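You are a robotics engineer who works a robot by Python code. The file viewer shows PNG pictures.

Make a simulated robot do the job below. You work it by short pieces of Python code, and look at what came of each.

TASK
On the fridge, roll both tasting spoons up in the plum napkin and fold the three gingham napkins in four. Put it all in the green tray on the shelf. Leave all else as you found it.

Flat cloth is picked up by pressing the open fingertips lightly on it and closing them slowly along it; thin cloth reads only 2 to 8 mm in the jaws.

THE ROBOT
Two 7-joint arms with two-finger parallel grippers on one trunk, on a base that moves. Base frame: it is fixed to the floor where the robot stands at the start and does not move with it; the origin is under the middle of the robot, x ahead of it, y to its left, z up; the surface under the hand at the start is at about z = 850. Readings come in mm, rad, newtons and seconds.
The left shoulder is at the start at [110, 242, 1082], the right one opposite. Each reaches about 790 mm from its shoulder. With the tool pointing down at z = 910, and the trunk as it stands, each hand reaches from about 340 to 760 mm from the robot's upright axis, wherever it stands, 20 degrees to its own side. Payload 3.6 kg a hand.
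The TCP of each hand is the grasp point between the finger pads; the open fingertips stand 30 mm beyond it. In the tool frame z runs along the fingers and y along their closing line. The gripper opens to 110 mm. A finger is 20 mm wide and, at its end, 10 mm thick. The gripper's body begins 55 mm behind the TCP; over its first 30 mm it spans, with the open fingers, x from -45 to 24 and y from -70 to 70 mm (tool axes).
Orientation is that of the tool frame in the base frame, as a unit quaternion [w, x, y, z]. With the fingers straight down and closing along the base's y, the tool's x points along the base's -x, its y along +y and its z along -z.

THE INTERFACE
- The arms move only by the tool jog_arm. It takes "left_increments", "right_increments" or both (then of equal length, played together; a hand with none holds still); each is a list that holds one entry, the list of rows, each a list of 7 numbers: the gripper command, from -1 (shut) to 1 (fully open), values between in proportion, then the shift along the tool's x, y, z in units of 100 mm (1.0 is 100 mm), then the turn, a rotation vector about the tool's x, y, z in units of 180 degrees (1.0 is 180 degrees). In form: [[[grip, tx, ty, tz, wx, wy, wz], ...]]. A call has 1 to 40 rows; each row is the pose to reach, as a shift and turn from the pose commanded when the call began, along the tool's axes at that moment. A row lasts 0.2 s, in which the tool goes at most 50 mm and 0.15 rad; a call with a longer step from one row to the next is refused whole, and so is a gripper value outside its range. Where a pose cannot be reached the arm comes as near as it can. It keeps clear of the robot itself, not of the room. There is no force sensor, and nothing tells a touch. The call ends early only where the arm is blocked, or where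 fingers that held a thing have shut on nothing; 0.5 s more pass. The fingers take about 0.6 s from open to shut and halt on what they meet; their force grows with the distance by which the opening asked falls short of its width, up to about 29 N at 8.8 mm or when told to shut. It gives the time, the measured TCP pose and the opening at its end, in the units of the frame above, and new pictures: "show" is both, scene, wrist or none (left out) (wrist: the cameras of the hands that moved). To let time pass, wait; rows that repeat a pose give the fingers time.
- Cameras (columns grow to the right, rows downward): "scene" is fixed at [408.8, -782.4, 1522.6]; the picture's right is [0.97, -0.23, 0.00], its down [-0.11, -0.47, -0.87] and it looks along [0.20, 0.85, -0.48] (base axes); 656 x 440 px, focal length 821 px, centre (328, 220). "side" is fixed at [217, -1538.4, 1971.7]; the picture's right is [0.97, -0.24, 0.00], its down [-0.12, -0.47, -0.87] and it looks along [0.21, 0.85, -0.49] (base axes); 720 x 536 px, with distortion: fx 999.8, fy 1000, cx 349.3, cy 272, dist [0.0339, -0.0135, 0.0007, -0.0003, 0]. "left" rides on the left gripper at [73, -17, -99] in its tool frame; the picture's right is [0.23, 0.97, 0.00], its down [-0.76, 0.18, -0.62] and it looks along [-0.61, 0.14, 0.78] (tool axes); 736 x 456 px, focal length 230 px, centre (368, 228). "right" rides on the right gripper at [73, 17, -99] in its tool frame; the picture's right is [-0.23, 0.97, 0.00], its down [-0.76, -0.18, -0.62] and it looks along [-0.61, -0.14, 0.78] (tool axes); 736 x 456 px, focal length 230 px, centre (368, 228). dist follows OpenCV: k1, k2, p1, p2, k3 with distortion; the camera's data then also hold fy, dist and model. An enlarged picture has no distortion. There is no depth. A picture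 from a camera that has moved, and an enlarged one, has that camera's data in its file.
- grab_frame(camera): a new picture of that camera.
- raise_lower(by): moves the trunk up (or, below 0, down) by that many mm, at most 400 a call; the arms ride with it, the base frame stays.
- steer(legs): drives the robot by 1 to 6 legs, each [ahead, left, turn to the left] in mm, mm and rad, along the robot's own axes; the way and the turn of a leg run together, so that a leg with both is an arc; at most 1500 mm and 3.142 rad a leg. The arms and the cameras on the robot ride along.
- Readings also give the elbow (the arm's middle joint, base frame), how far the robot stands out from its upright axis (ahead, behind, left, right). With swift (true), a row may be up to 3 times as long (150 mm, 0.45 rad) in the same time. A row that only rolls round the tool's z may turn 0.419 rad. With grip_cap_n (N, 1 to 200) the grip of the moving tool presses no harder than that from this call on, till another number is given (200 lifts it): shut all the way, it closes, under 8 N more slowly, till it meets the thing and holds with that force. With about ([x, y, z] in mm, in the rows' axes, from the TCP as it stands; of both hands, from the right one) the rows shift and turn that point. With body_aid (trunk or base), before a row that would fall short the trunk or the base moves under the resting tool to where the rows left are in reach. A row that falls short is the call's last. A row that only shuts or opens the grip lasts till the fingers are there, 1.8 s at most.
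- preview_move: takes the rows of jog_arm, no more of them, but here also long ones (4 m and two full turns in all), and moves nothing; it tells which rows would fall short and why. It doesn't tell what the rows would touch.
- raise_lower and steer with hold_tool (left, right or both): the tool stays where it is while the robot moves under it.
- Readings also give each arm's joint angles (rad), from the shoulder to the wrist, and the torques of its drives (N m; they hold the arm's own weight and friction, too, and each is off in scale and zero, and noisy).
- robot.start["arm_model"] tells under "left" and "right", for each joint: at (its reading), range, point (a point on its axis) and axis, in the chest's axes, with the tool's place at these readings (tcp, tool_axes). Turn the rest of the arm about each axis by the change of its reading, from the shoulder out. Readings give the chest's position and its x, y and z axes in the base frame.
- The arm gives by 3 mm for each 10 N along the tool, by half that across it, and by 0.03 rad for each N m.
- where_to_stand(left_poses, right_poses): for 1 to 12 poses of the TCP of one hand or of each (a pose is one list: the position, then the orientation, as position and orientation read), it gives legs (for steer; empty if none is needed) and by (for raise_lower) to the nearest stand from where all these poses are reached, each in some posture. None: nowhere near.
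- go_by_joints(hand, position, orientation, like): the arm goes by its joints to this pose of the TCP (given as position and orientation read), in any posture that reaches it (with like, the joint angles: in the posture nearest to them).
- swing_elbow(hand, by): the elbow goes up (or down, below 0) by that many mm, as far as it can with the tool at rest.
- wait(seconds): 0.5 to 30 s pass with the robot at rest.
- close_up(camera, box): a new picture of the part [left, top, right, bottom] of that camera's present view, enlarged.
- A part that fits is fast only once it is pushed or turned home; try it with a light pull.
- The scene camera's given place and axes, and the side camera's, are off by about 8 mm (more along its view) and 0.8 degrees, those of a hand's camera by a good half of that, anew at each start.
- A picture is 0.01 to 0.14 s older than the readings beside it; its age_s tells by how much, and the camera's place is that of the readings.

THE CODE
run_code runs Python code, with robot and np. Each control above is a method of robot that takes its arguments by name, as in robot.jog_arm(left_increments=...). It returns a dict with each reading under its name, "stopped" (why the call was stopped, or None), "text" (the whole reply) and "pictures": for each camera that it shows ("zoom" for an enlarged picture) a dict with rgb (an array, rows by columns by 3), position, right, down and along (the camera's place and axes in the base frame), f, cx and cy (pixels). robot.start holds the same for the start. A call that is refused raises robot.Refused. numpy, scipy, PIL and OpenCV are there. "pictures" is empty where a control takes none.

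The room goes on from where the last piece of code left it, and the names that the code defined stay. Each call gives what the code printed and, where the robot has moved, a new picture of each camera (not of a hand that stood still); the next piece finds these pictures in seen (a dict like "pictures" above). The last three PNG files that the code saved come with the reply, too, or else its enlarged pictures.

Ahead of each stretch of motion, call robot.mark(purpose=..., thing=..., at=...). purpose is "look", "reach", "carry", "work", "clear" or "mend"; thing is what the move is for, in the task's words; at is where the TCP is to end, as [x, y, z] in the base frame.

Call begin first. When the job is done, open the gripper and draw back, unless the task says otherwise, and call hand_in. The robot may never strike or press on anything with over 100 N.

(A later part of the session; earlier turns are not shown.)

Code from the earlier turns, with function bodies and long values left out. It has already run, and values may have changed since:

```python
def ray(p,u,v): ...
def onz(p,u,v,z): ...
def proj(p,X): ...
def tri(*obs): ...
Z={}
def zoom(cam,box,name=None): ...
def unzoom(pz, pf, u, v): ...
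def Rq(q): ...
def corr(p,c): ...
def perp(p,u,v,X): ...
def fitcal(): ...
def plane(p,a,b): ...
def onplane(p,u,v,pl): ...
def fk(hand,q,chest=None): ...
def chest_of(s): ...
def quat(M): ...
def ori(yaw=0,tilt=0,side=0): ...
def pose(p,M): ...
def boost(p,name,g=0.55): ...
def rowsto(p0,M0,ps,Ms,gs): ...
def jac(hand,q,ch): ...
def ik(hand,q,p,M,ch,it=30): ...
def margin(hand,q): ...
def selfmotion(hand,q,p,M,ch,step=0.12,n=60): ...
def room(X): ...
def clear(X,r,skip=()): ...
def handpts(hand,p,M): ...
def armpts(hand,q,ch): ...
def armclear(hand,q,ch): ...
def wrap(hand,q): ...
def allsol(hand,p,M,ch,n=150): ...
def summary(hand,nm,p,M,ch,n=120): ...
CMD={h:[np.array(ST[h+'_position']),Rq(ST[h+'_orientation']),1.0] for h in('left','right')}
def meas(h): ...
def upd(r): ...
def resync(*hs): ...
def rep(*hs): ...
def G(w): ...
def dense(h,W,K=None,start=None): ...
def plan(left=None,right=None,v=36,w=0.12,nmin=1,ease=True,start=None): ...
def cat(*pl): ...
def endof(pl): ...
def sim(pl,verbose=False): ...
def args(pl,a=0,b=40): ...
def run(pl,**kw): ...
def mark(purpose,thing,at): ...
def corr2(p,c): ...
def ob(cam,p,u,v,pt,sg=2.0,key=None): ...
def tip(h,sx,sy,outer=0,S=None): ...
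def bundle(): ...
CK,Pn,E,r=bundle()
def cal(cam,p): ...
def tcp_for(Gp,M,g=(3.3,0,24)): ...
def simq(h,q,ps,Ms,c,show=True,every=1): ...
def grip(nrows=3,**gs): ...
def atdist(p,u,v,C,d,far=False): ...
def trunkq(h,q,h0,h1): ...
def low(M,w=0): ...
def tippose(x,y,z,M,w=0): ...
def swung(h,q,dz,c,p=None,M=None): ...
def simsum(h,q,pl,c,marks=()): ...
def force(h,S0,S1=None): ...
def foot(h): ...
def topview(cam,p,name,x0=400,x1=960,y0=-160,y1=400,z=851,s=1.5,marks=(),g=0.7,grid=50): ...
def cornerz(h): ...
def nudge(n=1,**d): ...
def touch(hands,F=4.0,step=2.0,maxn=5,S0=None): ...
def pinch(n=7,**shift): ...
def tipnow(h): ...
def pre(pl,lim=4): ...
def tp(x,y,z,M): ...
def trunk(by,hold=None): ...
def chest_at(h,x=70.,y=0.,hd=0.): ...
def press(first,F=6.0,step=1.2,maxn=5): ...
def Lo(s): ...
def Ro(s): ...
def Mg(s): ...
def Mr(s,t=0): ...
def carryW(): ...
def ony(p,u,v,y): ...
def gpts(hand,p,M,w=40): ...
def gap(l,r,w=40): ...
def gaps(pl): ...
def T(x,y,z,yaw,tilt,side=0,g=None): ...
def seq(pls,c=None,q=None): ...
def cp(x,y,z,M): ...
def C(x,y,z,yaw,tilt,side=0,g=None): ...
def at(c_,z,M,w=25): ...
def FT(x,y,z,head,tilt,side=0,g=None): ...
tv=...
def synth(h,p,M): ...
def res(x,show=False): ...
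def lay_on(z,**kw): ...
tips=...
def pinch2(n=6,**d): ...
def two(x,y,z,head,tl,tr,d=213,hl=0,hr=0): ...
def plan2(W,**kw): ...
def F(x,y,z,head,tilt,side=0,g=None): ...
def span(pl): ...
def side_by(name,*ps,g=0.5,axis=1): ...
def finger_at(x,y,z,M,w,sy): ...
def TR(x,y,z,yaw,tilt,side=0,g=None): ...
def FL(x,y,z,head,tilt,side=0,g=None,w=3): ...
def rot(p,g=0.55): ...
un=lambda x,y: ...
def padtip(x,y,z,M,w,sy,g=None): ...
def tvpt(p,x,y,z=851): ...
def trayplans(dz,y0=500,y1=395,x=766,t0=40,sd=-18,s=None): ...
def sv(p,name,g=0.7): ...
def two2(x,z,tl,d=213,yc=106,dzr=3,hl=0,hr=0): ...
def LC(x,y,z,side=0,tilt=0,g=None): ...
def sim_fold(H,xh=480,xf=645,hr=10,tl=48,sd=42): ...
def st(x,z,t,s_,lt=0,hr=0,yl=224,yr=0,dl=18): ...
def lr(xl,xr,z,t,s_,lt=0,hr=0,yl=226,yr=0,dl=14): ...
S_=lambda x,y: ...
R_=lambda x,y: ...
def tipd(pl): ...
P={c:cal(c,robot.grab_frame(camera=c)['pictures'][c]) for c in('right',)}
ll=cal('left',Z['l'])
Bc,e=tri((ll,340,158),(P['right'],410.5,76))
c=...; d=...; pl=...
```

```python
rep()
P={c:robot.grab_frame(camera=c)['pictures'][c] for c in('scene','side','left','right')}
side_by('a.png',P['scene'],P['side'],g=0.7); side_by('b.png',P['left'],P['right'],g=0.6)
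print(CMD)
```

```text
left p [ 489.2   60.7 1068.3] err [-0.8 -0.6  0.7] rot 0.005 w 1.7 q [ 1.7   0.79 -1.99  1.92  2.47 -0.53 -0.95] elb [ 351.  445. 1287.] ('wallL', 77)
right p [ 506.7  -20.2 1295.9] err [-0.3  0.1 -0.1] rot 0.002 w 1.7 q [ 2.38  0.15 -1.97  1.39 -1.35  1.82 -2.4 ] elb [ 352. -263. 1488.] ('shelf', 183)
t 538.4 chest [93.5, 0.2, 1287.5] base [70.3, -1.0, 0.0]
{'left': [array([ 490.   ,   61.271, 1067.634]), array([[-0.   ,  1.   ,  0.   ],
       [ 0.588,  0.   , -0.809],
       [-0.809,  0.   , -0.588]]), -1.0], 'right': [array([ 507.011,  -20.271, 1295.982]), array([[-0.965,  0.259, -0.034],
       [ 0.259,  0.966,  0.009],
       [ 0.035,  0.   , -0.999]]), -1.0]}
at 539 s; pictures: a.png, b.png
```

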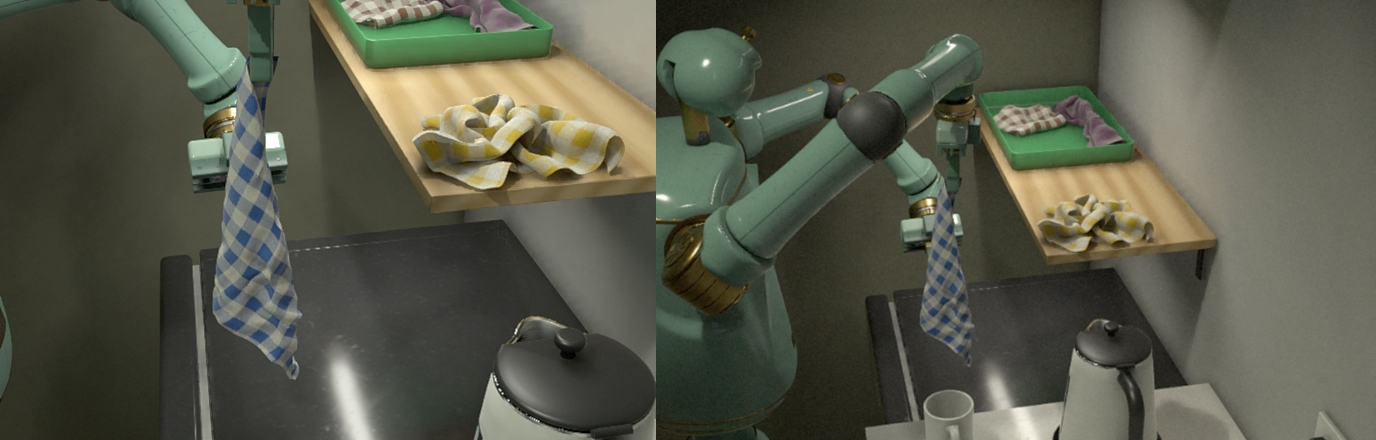

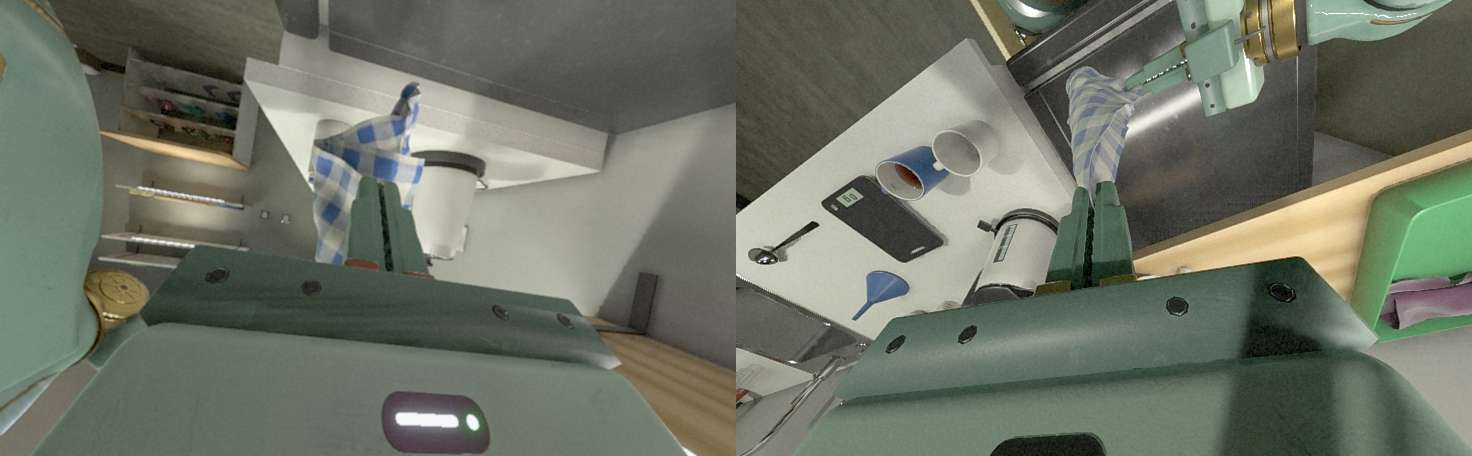

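```python
def RC(x,y,z,side=0,tilt=0,g=None,head=90): return FT(x,y,z,head,tilt,side,g)
def tspan(pl): return [round(float(np.linalg.norm(a+A@[0,0,30]-b-B@[0,0,30]))) for a,A,b,B in zip(*pl['left'][:2],*pl['right'][:2])]
pl=plan(left=[LC(490,70,1075,-3,-42),LC(485,135,1112,-8,-22),LC(472,190,1130,-14,-3),LC(457,215,1130,-19,10)],
        right=[RC(500,-20,1262,0,1,head=150),RC(490,-18,1245,-5,0,head=128),RC(475,-14,1200,-12,-2,head=105),RC(457,-10,1132,-19,-5)],v=34)
print(tspan(pl),gaps(pl)); print(pre(pl))
p2=plan(left=[LC(505,215,1105,-10,10),LC(562,215,1047,12,10),LC(610,215,987,30,10),LC(637,215,955,38,10)],
        right=[RC(505,-10,1106,-10,-5),RC(562,-10,1048,12,-5),RC(610,-10,988,30,-5),RC(637,-10,956,38,-5)],v=38,start=endof(pl))
p3=plan(left=[LC(632,215,930,38,10),LC(595,215,915,38,10),LC(555,215,897,38,10),LC(535,215,875,38,10),LC(505,215,856,38,10)],
        right=[RC(632,-10,930,38,-5),RC(595,-10,915,38,-5),RC(555,-10,897,38,-5),RC(535,-10,877,38,-5),RC(505,-10,860,38,-5)],v=38,start=endof(p2))
seq([pl,p2,p3])
```

```text
[219, 212, 206, 202, 201, 203, 206, 209, 213, 217, 220, 223, 225] 45.2
sim left 13 margin (0.05, 5, 10) {} end q [ 2.29  0.53 -2.3   1.78  2.8  -1.8  -0.08] elb [ 349.  380. 1439.]
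sim right 13 margin (0.43, 3, 12) {} end q [ 2.18  0.04 -2.13  1.45 -1.18  1.69 -1.02] elb [ 390. -228. 1432.]
True
part 0 gap 45.2
   left 13 bad 0 margin (np.float64(0.05), 5, 10) {} end q [ 2.29  0.53 -2.3   1.78  2.8  -1.8  -0.08] elb [ 349.  380. 1439.]
   right 13 bad 0 margin (np.float64(0.43), 3, 12) {} end q [ 2.18  0.04 -2.13  1.45 -1.18  1.69 -1.02] elb [ 390. -228. 1432.]
part 1 gap 44.4
   left 10 bad 0 margin (np.float64(0.14), 5, 0) {'shelf': (38, 5)} end q [ 1.79  0.53 -2.33  1.77  1.02 -1.13  0.41] elb [ 393.  381. 1309.]
   right 10 bad 0 margin (np.float64(0.07), 3, 9) {'shelf': (29, 5)} end q [ 1.9  -0.17 -2.5   1.46 -2.26  0.94  0.14] elb [ 414. -172. 1340.]
part 2 gap 52.8
   left 7 bad 0 margin (np.float64(0.17), 3, 5) {'fridge': (28, 6)} end q [ 1.5   0.57 -2.4   2.02  0.71 -1.47  0.88] elb [ 380.  394. 1227.]
   right 7 bad 0 margin (np.float64(0.05), 3, 4) {'fridge': (38, 6)} end q [ 1.64 -0.2  -2.49  1.71 -2.76  1.34  0.43] elb [ 415. -164. 1263.]
at 539 s; pictures: scene, side
```

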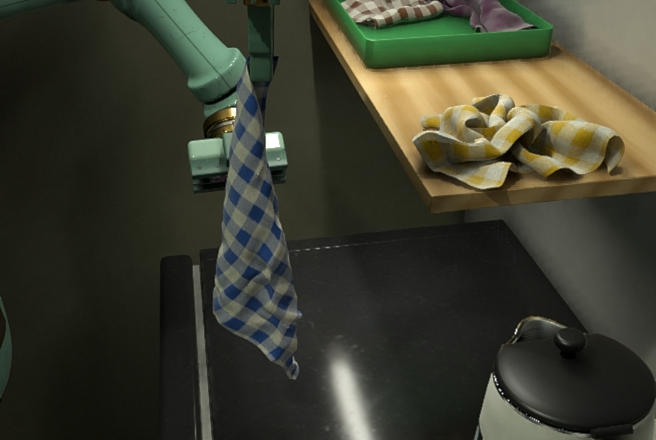

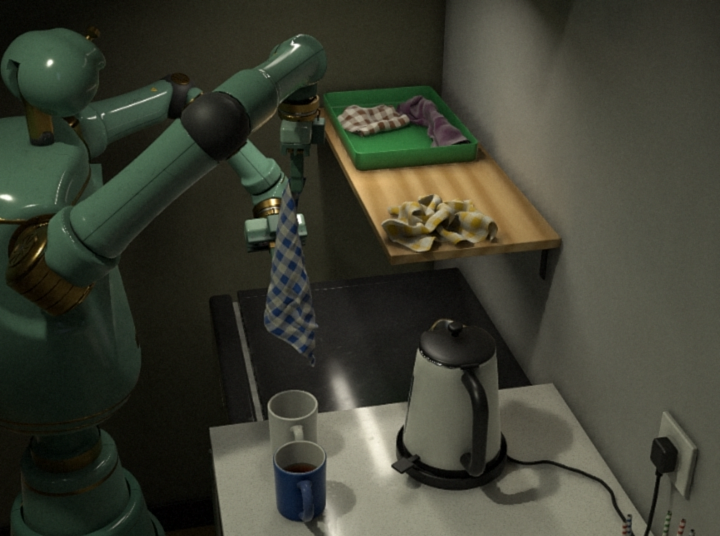

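```python
mark('work','blue gingham napkin: spread it by two corners',pl['left'][0][-1]); r=run(pl)
P={c:robot.grab_frame(camera=c)['pictures'][c] for c in('left','right')}
side_by('b.png',P['left'],P['right'],g=0.6)
side_by('a.png',zoom('scene',(100,60,400,440),'s'),zoom('side',(180,150,380,403),'d'),g=0.6)
```

```text
left p [ 466.3  209.  1159.1] err [-0.5 -1.1  1.2] rot 0.002 w 1.7 q [ 2.19  0.59 -2.15  1.78  2.79 -1.93  0.05] elb [ 354.  396. 1414.] ('shelf', 89)
right p [ 465.7   -7.9 1159.9] err [-1.1 -0.4 -0.4] rot 0.003 w 1.7 q [ 2.18  0.04 -2.13  1.46 -1.17  1.69 -1.01] elb [ 389. -230. 1433.] ('shelf', 88)
t 541.6 chest [94.4, 0.2, 1285.8] base [70.2, -1.0, 0.0]
at 544 s; pictures: scene, right, left, side, b.png, a.png
```

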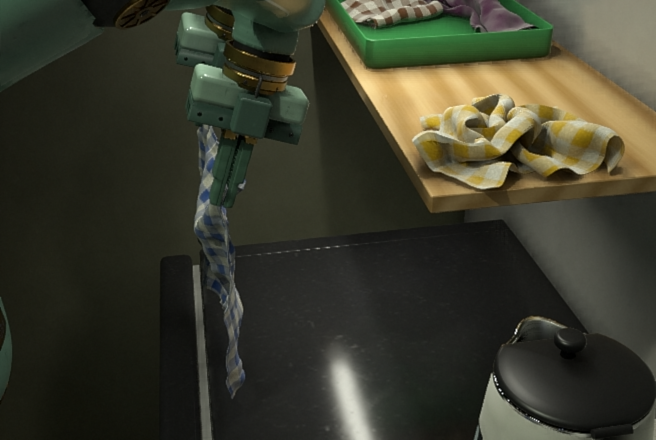

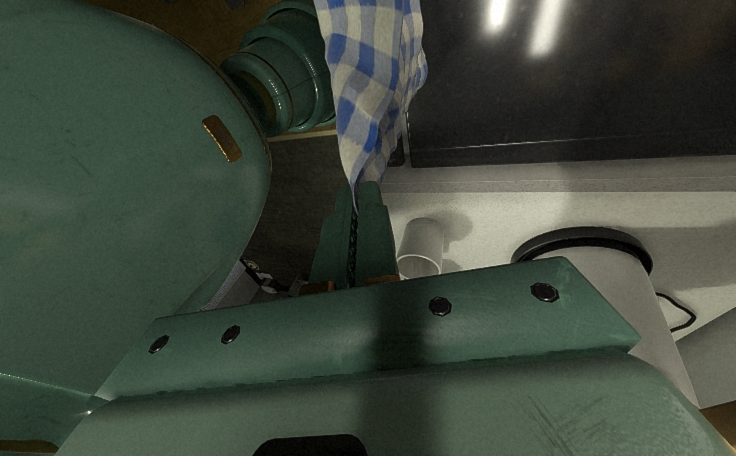

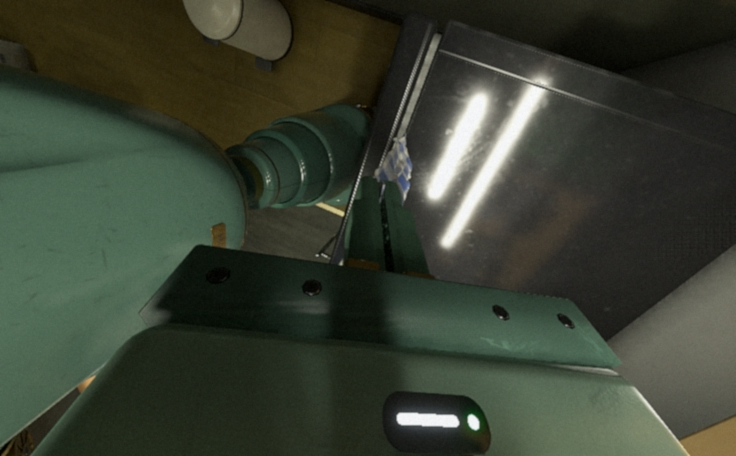

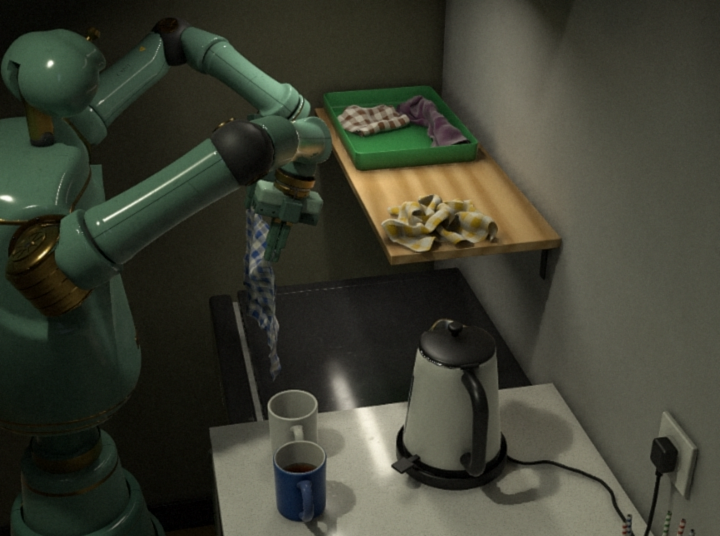

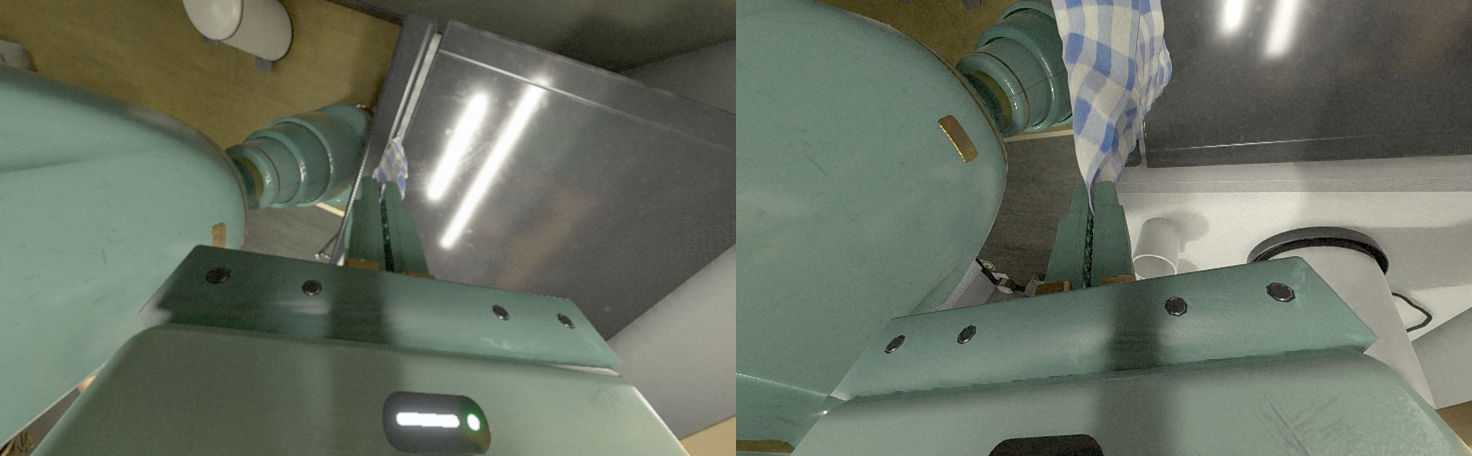

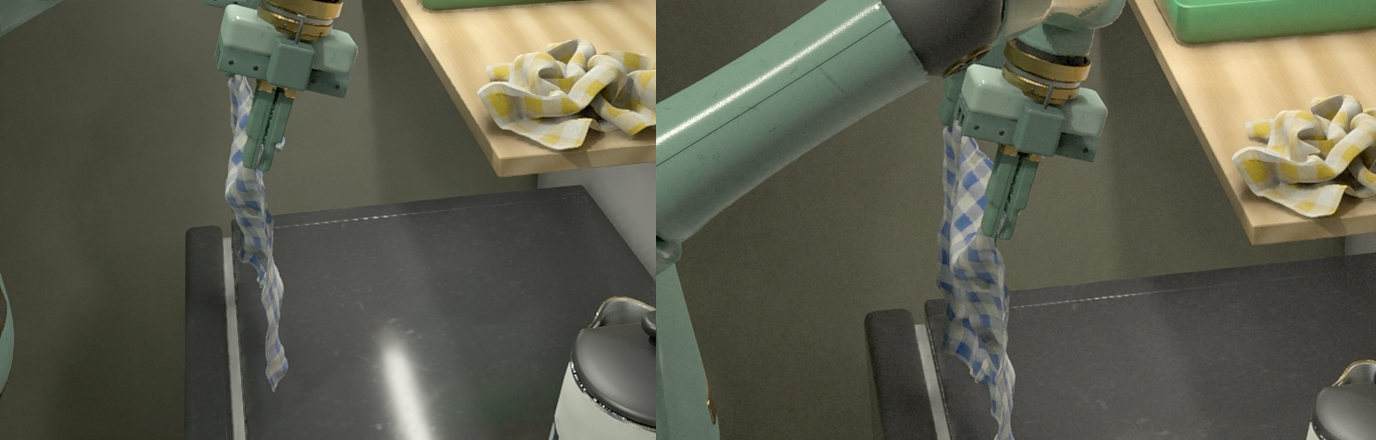

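```python
side_by('a.png',zoom('scene',(170,100,290,260),'s'),zoom('side',(225,190,325,323),'d'),g=0.5)
side_by('b.png',zoom('right',(270,0,470,240),'r'),zoom('left',(330,110,440,240),'l'),g=0.6)
for n in 'sd':
    print([proj(Z[n],CMD[h][0]+CMD[h][1]@[0,0,30]).round() for h in('left','right')])
```

```text
[array([209.,  45.]), array([257., 256.])]
[array([265.,  81.]), array([347., 296.])]
at 544 s; pictures: a.png, b.png
```

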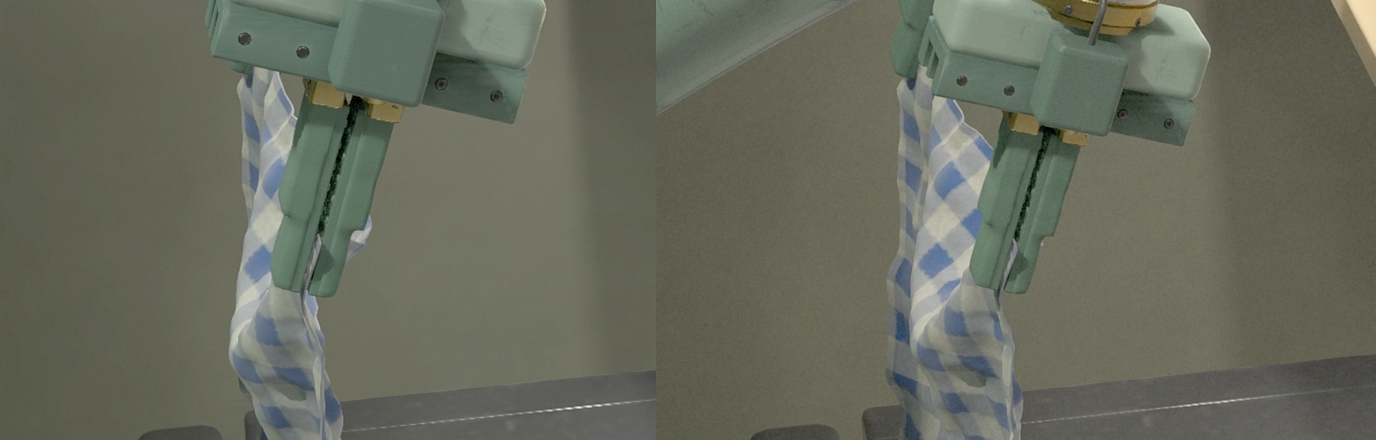

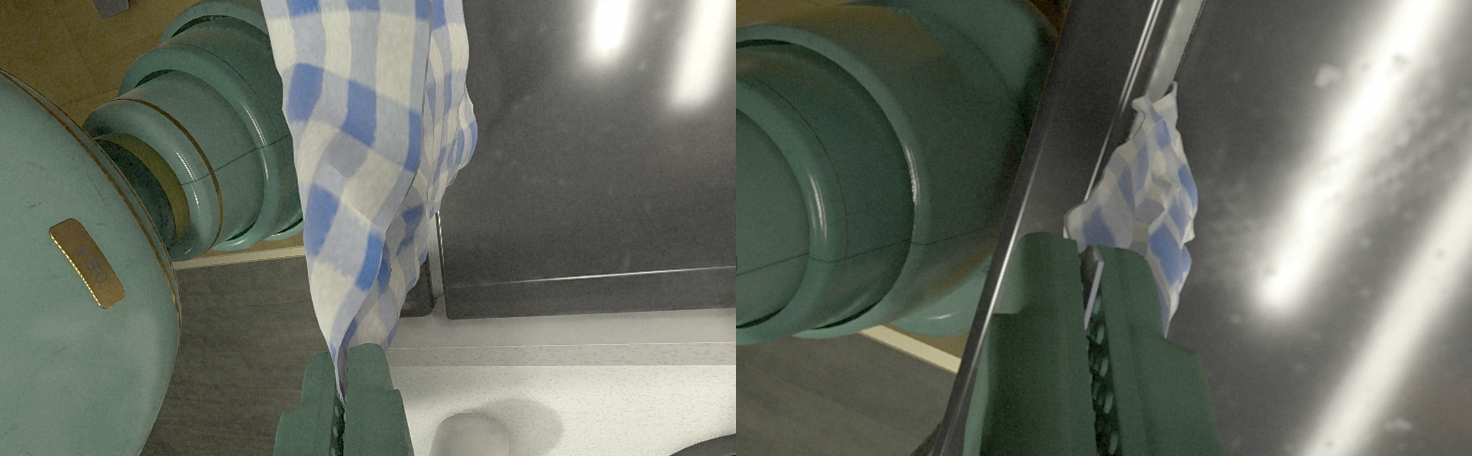

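```python
s=cal('scene',zoom('scene',(180,280,300,420),'s')); d=cal('side',zoom('side',(225,285,325,400),'d'))
side_by('a.png',Z['s'],Z['d'],g=0.5)
for X in [(457,-20,875),(440,230,875)]: print(proj(s,X).round(),proj(d,X).round(),proj(Z['l'],X).round(),proj(Z['r'],X).round())
print(list(CK))
```

```text
[323. 380.] [368. 458.] [315. 541.] [473. 165.]
[219.  25.] [227. 143.] [434. 105.] [ 366. -588.]
['scene', 'side', 'left', 'right']
at 544 s; pictures: a.png
```

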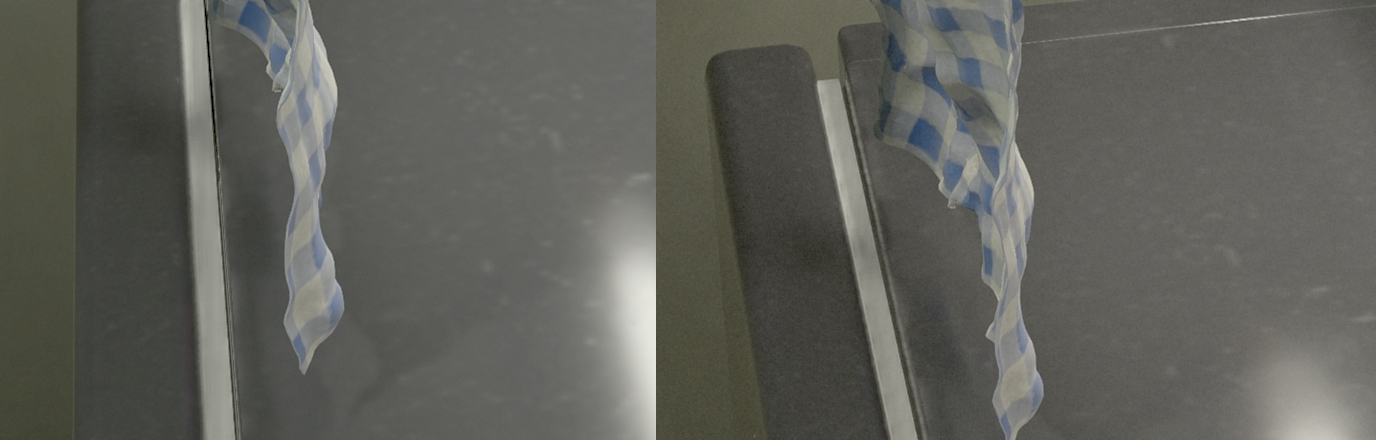

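```python
yl,yr=222,-18
pl=plan(left=[LC(505,yl,1106,-10,10),LC(562,yl,1048,12,10),LC(610,yl,988,30,10),LC(637,yl,955,38,10)],
        right=[RC(505,yr,1107,-10,-5),RC(562,yr,1049,12,-3),RC(610,yr,989,30,-1),RC(637,yr,956,38,0)],v=38)
print(tspan(pl),gaps(pl))
if pre(pl):
    mark('work','blue gingham napkin: lay its lower half on the fridge',pl['left'][0][-1]); r=run(pl)
    tv(440,700,-90,290,s=1.8)
    side_by('b.png',zoom('scene',(170,220,420,440),'s'),zoom('side',(200,260,400,420),'d'),g=0.55)
```

```text
[233, 240, 240, 240, 240, 240, 240, 240, 240, 240] 52.3
sim left 10 margin (0.17, 5, 0) {'shelf': (37, 5)} end q [ 1.65  0.65 -2.1   1.79  1.01 -1.26  0.29] elb [ 378.  410. 1271.]
sim right 10 margin (0.05, 3, 8) {'shelf': (28, 4)} end q [ 1.92 -0.1  -2.5   1.53 -2.34  0.87  0.27] elb [ 417. -192. 1345.]
left p [617.5 217.3 979.5] err [-1.  -0.6  1.2] rot 0.003 w 1.7 q [ 1.65  0.65 -2.1   1.79  1.01 -1.26  0.29] elb [ 377.  410. 1272.] ('shelf', 68)
right p [617.7 -17.9 979.2] err [-0.8  0.1 -0.4] rot 0.005 w 1.7 q [ 1.81  0.01 -2.34  1.53 -2.46  1.03  0.1 ] elb [ 424. -224. 1318.] ('shelf', 64)
t 546.4 chest [93.8, -0.0, 1287.0] base [70.2, -1.0, 0.0]
at 547 s; pictures: scene, right, left, side, a.png, b.png
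```

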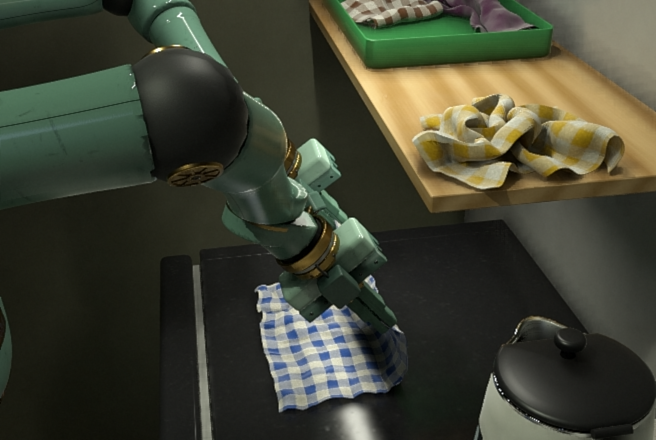

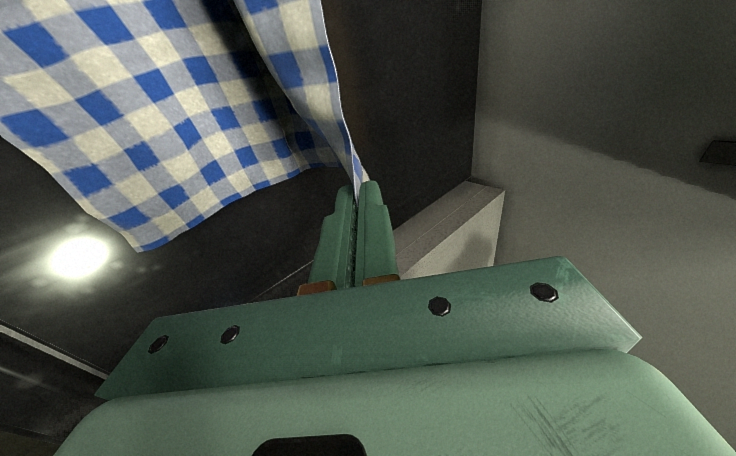

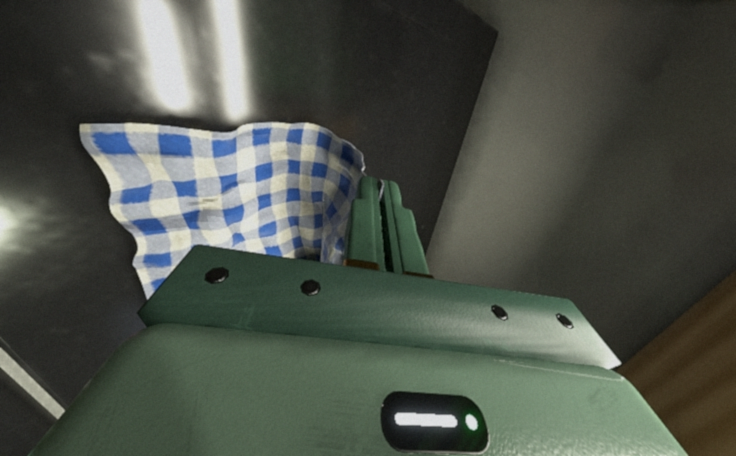

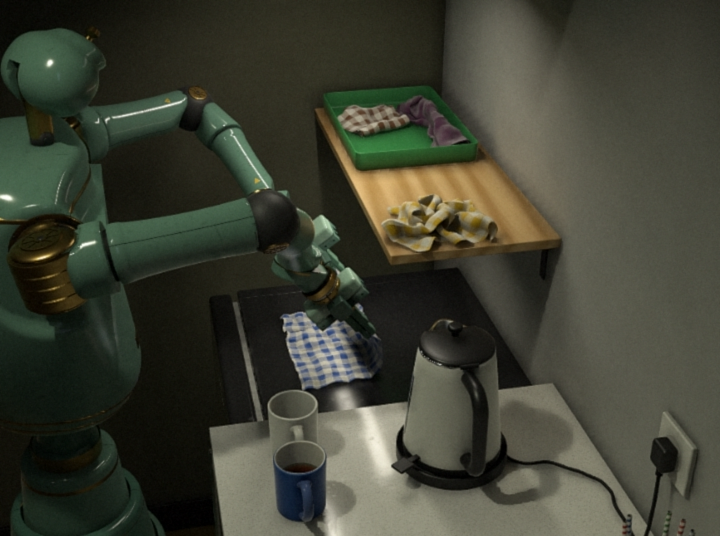

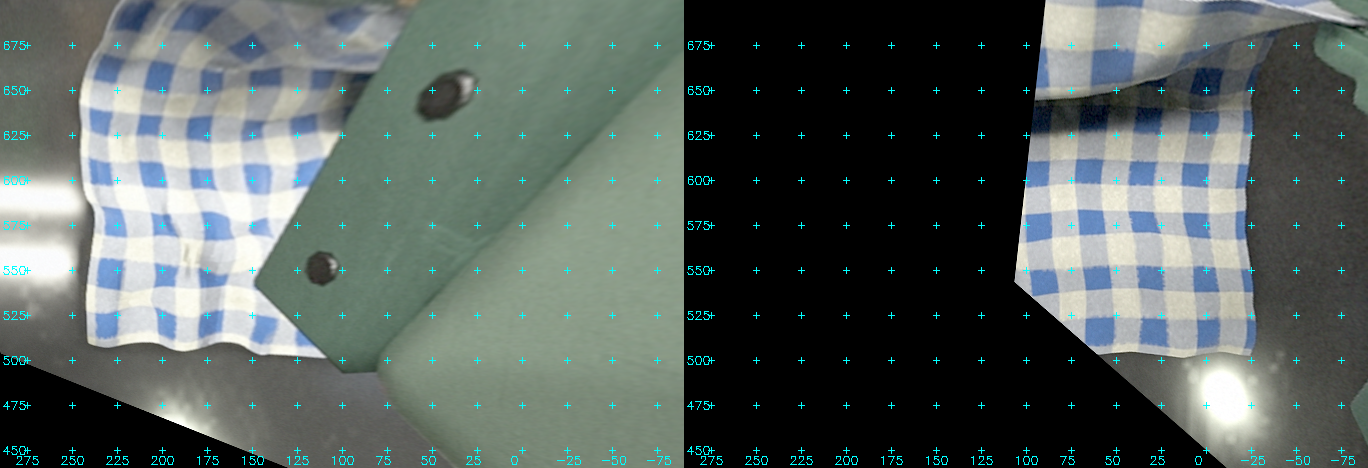

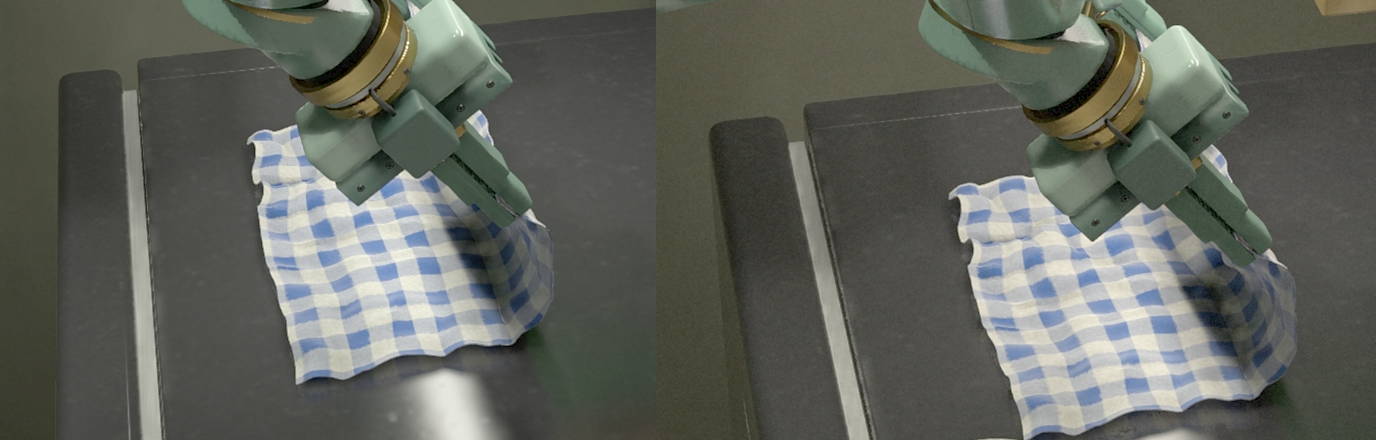

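```python
pl=plan(left=[LC(634,224,931,38,10),LC(606,226,916,38,10),LC(574,228,898,38,10),LC(552,229,877,38,10),LC(529,229,857,38,10)],
        right=[RC(632,-17,932,38,0),RC(602,-16,917,38,0),RC(569,-15,899,38,0),RC(546,-14,879,38,0),RC(522,-14,860,38,0)],v=32)
print(tspan(pl),gaps(pl))
if pre(pl):
    mark('work','blue gingham napkin: fold it in half',pl['left'][0][-1]); r=run(pl)
    tv(440,700,-90,290,s=1.8)
    side_by('b.png',zoom('scene',(170,220,420,440),'s'),zoom('side',(200,260,400,420),'d'),g=0.55)
```

```text
[241, 242, 242, 243, 243, 243, 243] 75.7
sim left 7 margin (0.38, 3, 6) {'fridge': (29, 6)} end q [ 1.38  0.7  -2.18  1.96  0.67 -1.42  0.64] elb [ 354.  425. 1204.]
sim right 7 margin (0.05, 3, 6) {'fridge': (39, 6)} end q [ 1.66 -0.14 -2.51  1.72 -2.81  1.23  0.54] elb [ 420. -180. 1268.]
left p [510.  224.3 881.1] err [-0.5 -0.6  0.8] rot 0.003 w 1.7 q [ 1.39  0.7  -2.18  1.97  0.68 -1.43  0.64] elb [ 354.  426. 1204.] ('fridge', 30)
right p [502.9 -14.  883.3] err [-0.6  0.  -0.3] rot 0.005 w 1.7 q [ 1.62 -0.09 -2.45  1.73 -2.86  1.29  0.45] elb [ 422. -196. 1256.] ('fridge', 39)
t 548.9 chest [93.9, 0.1, 1285.8] base [70.3, -1.0, 0.0]
at 549 s; pictures: scene, right, left, side, a.png, b.png
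```

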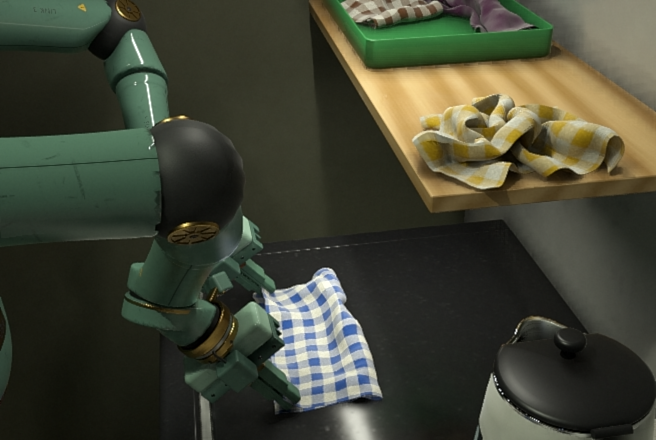

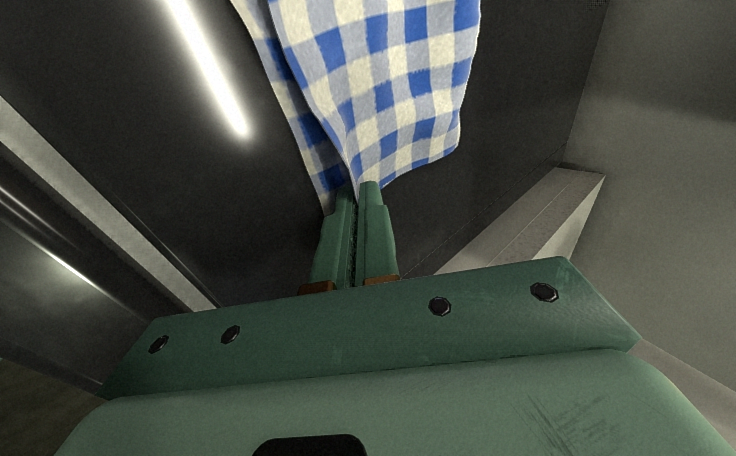

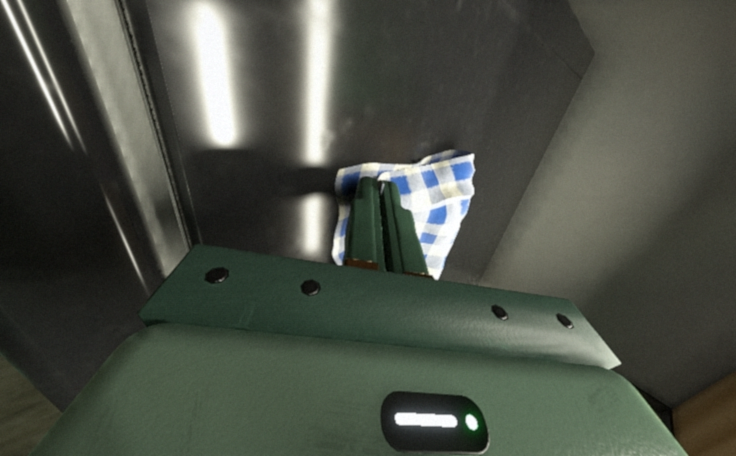

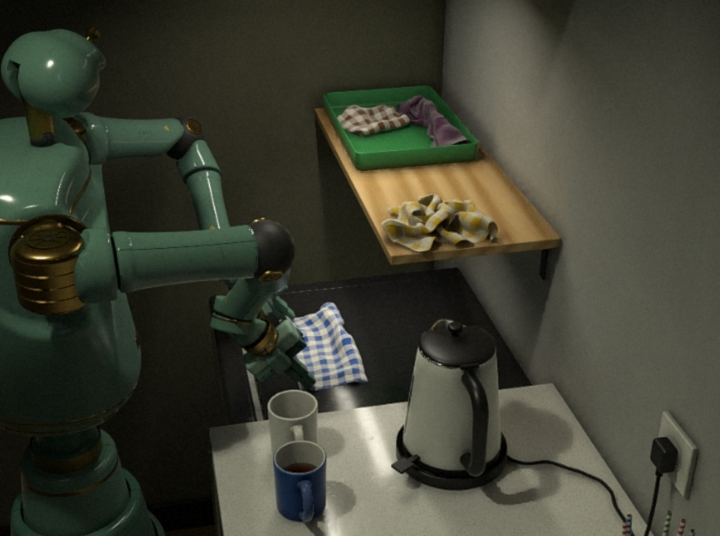

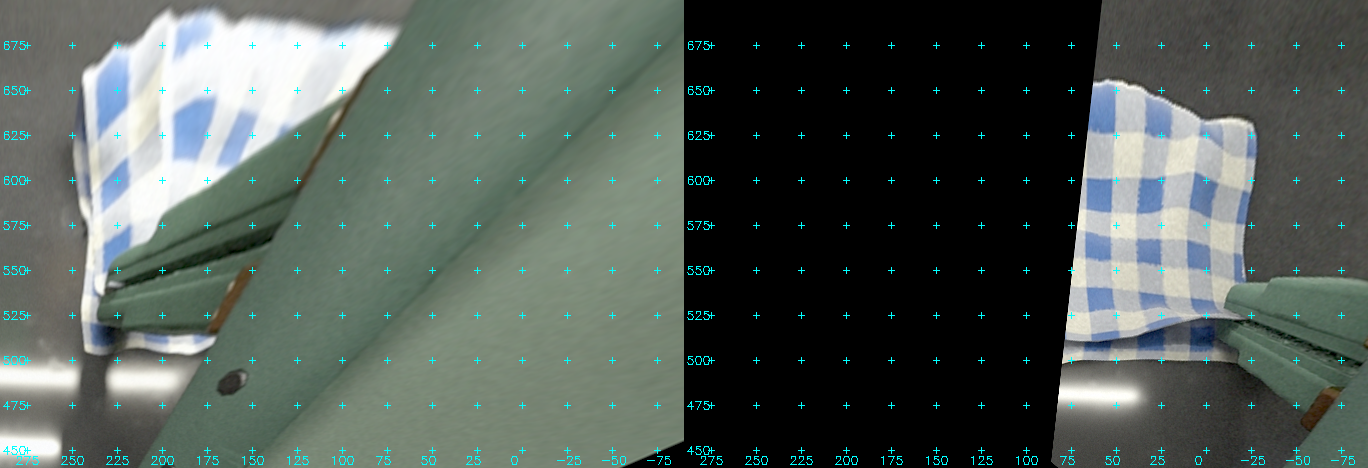

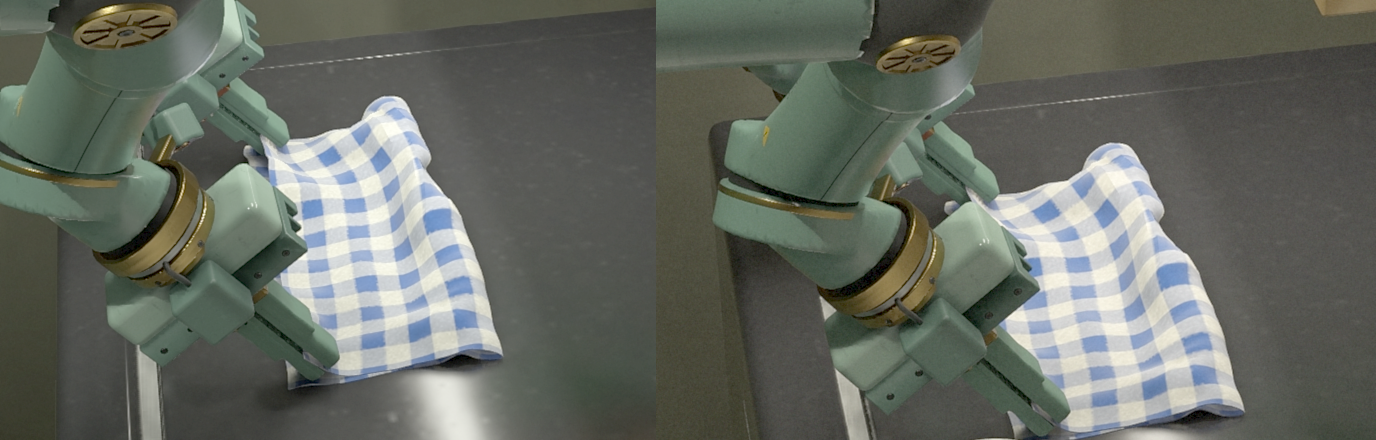

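```python
def rel(h,sy,dx=-3):
    p,M,g=CMD[h]; ty=M[:,1]*np.sign(M[2,1]); p1=p+ty*7+[dx,0,0]
    return p1,M
pL,ML_=rel('left',1); pR,MR_=rel('right',-1)
print(ML_[:,1],MR_[:,1])
g=G(16)
p0=plan(left=[(pL,ML_,g)],right=[(pR,MR_,g)],nmin=1)
p1=plan(left=[(pL+[-22,14,10],ML_,g),LC(503,243,915,30,12,G(24)),F(520,200,965,50,18,15,G(50)),F(556,125,950,8,28,2,G(72)),F(566,108,920,-1.5,30,0,G(76))],
        right=[(pR+[-22,-14,10],MR_,g),RC(496,-45,920,30,0,G(24)),RC(495,-100,1010,18,8,G(30),head=65),FT(505,-165,1130,30,22,6,G(40)),FT(530,-205,1215,10,32,0,G(40))],start=endof(p0),v=44,w=0.135)
print(gaps(p1)); print(pre(cat(p0,p1)))
```

```text
[ 0.788 -0.107  0.606] [0.788 0.    0.616]
100.3
sim left 20 margin (0.35, 4, 5) {'fridge': (33, 0)} end q [ 1.66  0.42 -2.16  1.83  1.13 -1.2  -1.05] elb [ 408.  346. 1274.]
sim right 20 margin (0.01, 3, 1) {'fridge': (43, 0)} end q [ 2.56  0.87 -2.21  2.2  -1.91  1.24  0.75] elb [ 261. -466. 1447.]
True
at 549 s; pictures: scene, side
```

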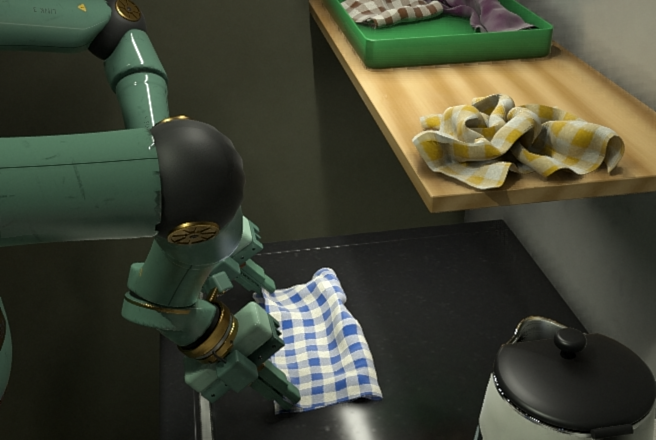

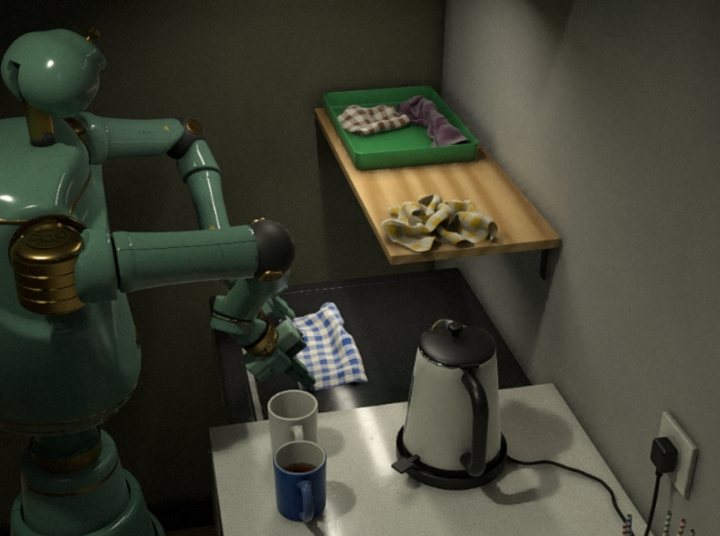

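```python
mark('clear','blue gingham napkin: let go of the corners',pL); r=run(p0)
mark('reach','blue gingham napkin: middle of the strip',p1['left'][0][-1]); r=run(p1)
tv(460,700,-70,280,s=2.2,cams=('left',))
side_by('b.png',zoom('scene',(200,230,420,440),'s'),zoom('side',(240,270,400,420),'d'),g=0.55)
```

```text
left p [512.4 224.3 885.2] err [-0.6  0.2  0.7] rot 0.003 w 15.8 q [ 1.4   0.71 -2.18  1.97  0.69 -1.43  0.63] elb [ 354.  426. 1206.] ('fridge', 34)
right p [505.5 -13.9 888. ] err [-0.5  0.1  0.1] rot 0.005 w 15.8 q [ 1.64 -0.08 -2.44  1.73 -2.84  1.28  0.44] elb [ 423. -198. 1260.] ('fridge', 44)
t 549.9 chest [93.9, 0.2, 1285.8] base [70.2, -1.0, 0.0]
left p [558.9 107.6 951.4] err [-0.8 -0.6  0.4] rot 0.004 w 75.2 q [ 1.62  0.44 -2.11  1.84  1.13 -1.24 -1.07] elb [ 406.  352. 1265.] ('shelf', 82)
right p [ 514.1 -208.5 1240.4] err [-0.2 -0.7 -0. ] rot 0.005 w 39.9 q [ 2.44  0.92 -2.07  2.2  -1.98  1.36  0.71] elb [ 269. -475. 1425.] ('kettle', 166)
t 554.2 chest [93.8, -0.2, 1287.1] base [70.3, -1.0, 0.0]
at 554 s; pictures: scene, right, left, side, a.png, b.png
```

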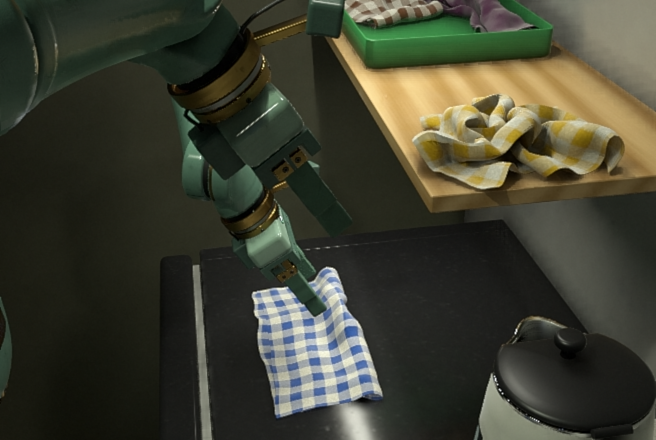

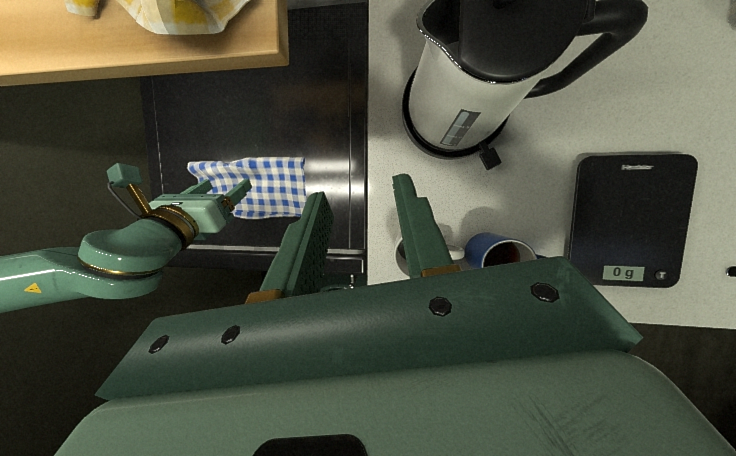

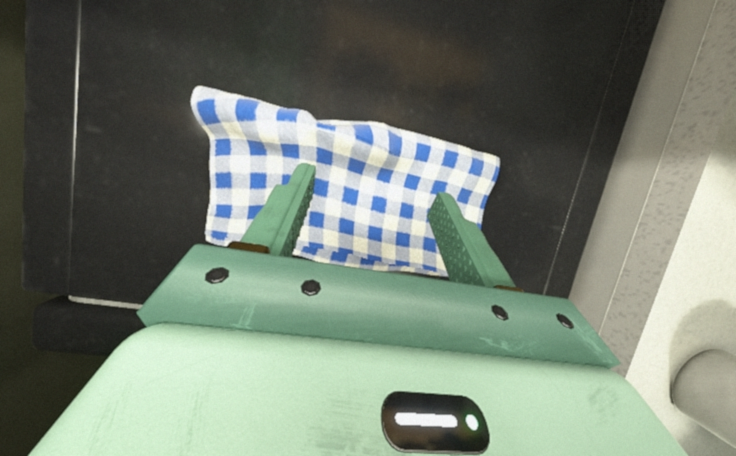

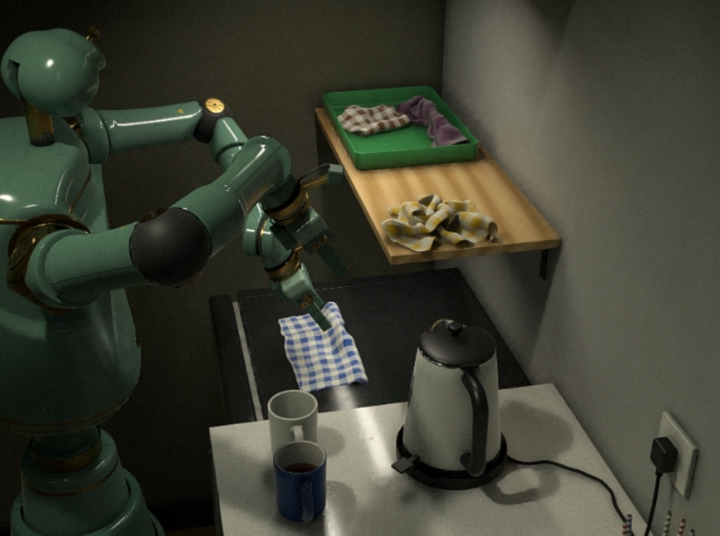

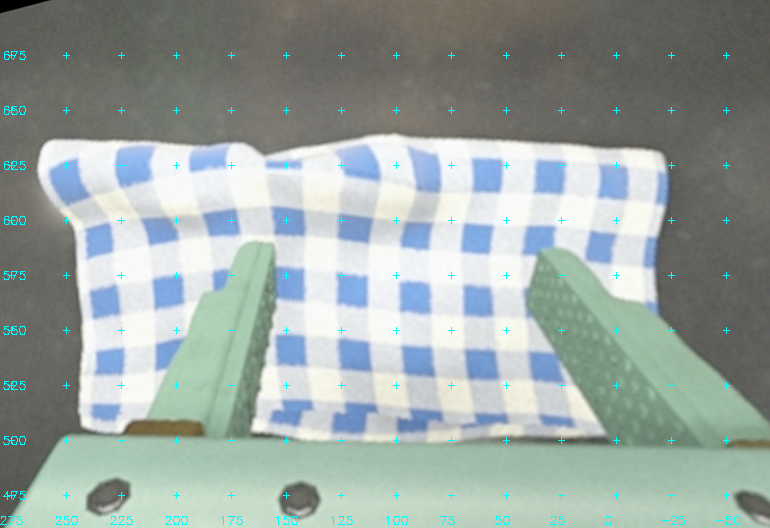

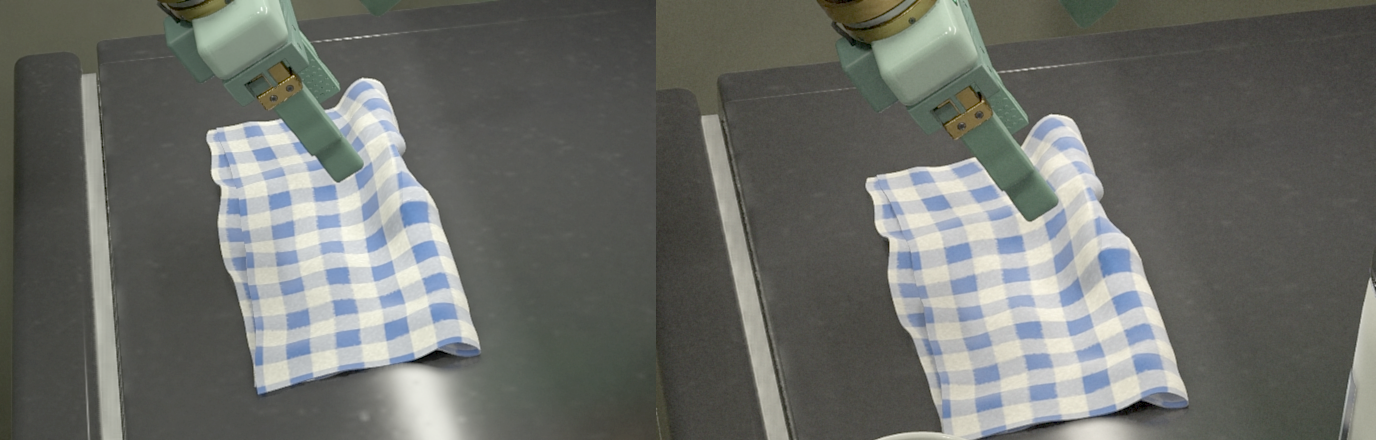

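```python
pl=plan(left=[F(567,111.5,875,-1.5,30,0,G(76)),F(567,111.5,844.3,-1.5,30,0,G(76))],v=26)
if pre(pl):
    mark('reach','blue gingham napkin: middle of the strip',pl['left'][0][-1]); r=run(pl)
    p,M,g=CMD['left']; ws=[68,60,52,44,36,28,21]
    pl={'left':(np.array([p+[0.15*(i+1),0,0] for i in range(len(ws))]),np.array([M]*len(ws)),np.array([G(w) for w in ws]))}
    mark('work','blue gingham napkin: pinch both layers at the middle',p); r=run(pl)
    tips('a.png',cams=('left',),box=(250,80,510,260))
    side_by('b.png',zoom('scene',(240,250,400,420),'s'),zoom('right',(170,130,330,240),'r'),g=0.55)
```

```text
sim left 5 margin (0.42, 3, 4) {} end q [ 1.45  0.39 -2.14  1.66  0.95 -1.13 -1.07] elb [ 402.  338. 1212.]
left p [559.8 111.2 878.3] err [-0.9 -0.5  3. ] rot 0.006 w 75.2 q [ 1.47  0.39 -2.16  1.67  0.95 -1.13 -1.05] elb [ 404.  337. 1216.] ('fridge', 58)
t 555.6 chest [93.3, -0.2, 1286.1] base [70.3, -1.0, 0.0]
left p [561.1 110.6 878. ] err [-0.6 -1.1  2.7] rot 0.009 w 20.8 q [ 1.46  0.38 -2.15  1.67  0.95 -1.13 -1.05] elb [ 404.  336. 1215.] ('fridge', 58)
t 558.3 chest [93.3, -0.2, 1286.1] base [70.2, -1.0, 0.0]
at 558 s; pictures: scene, left, side, a.png, b.png
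```

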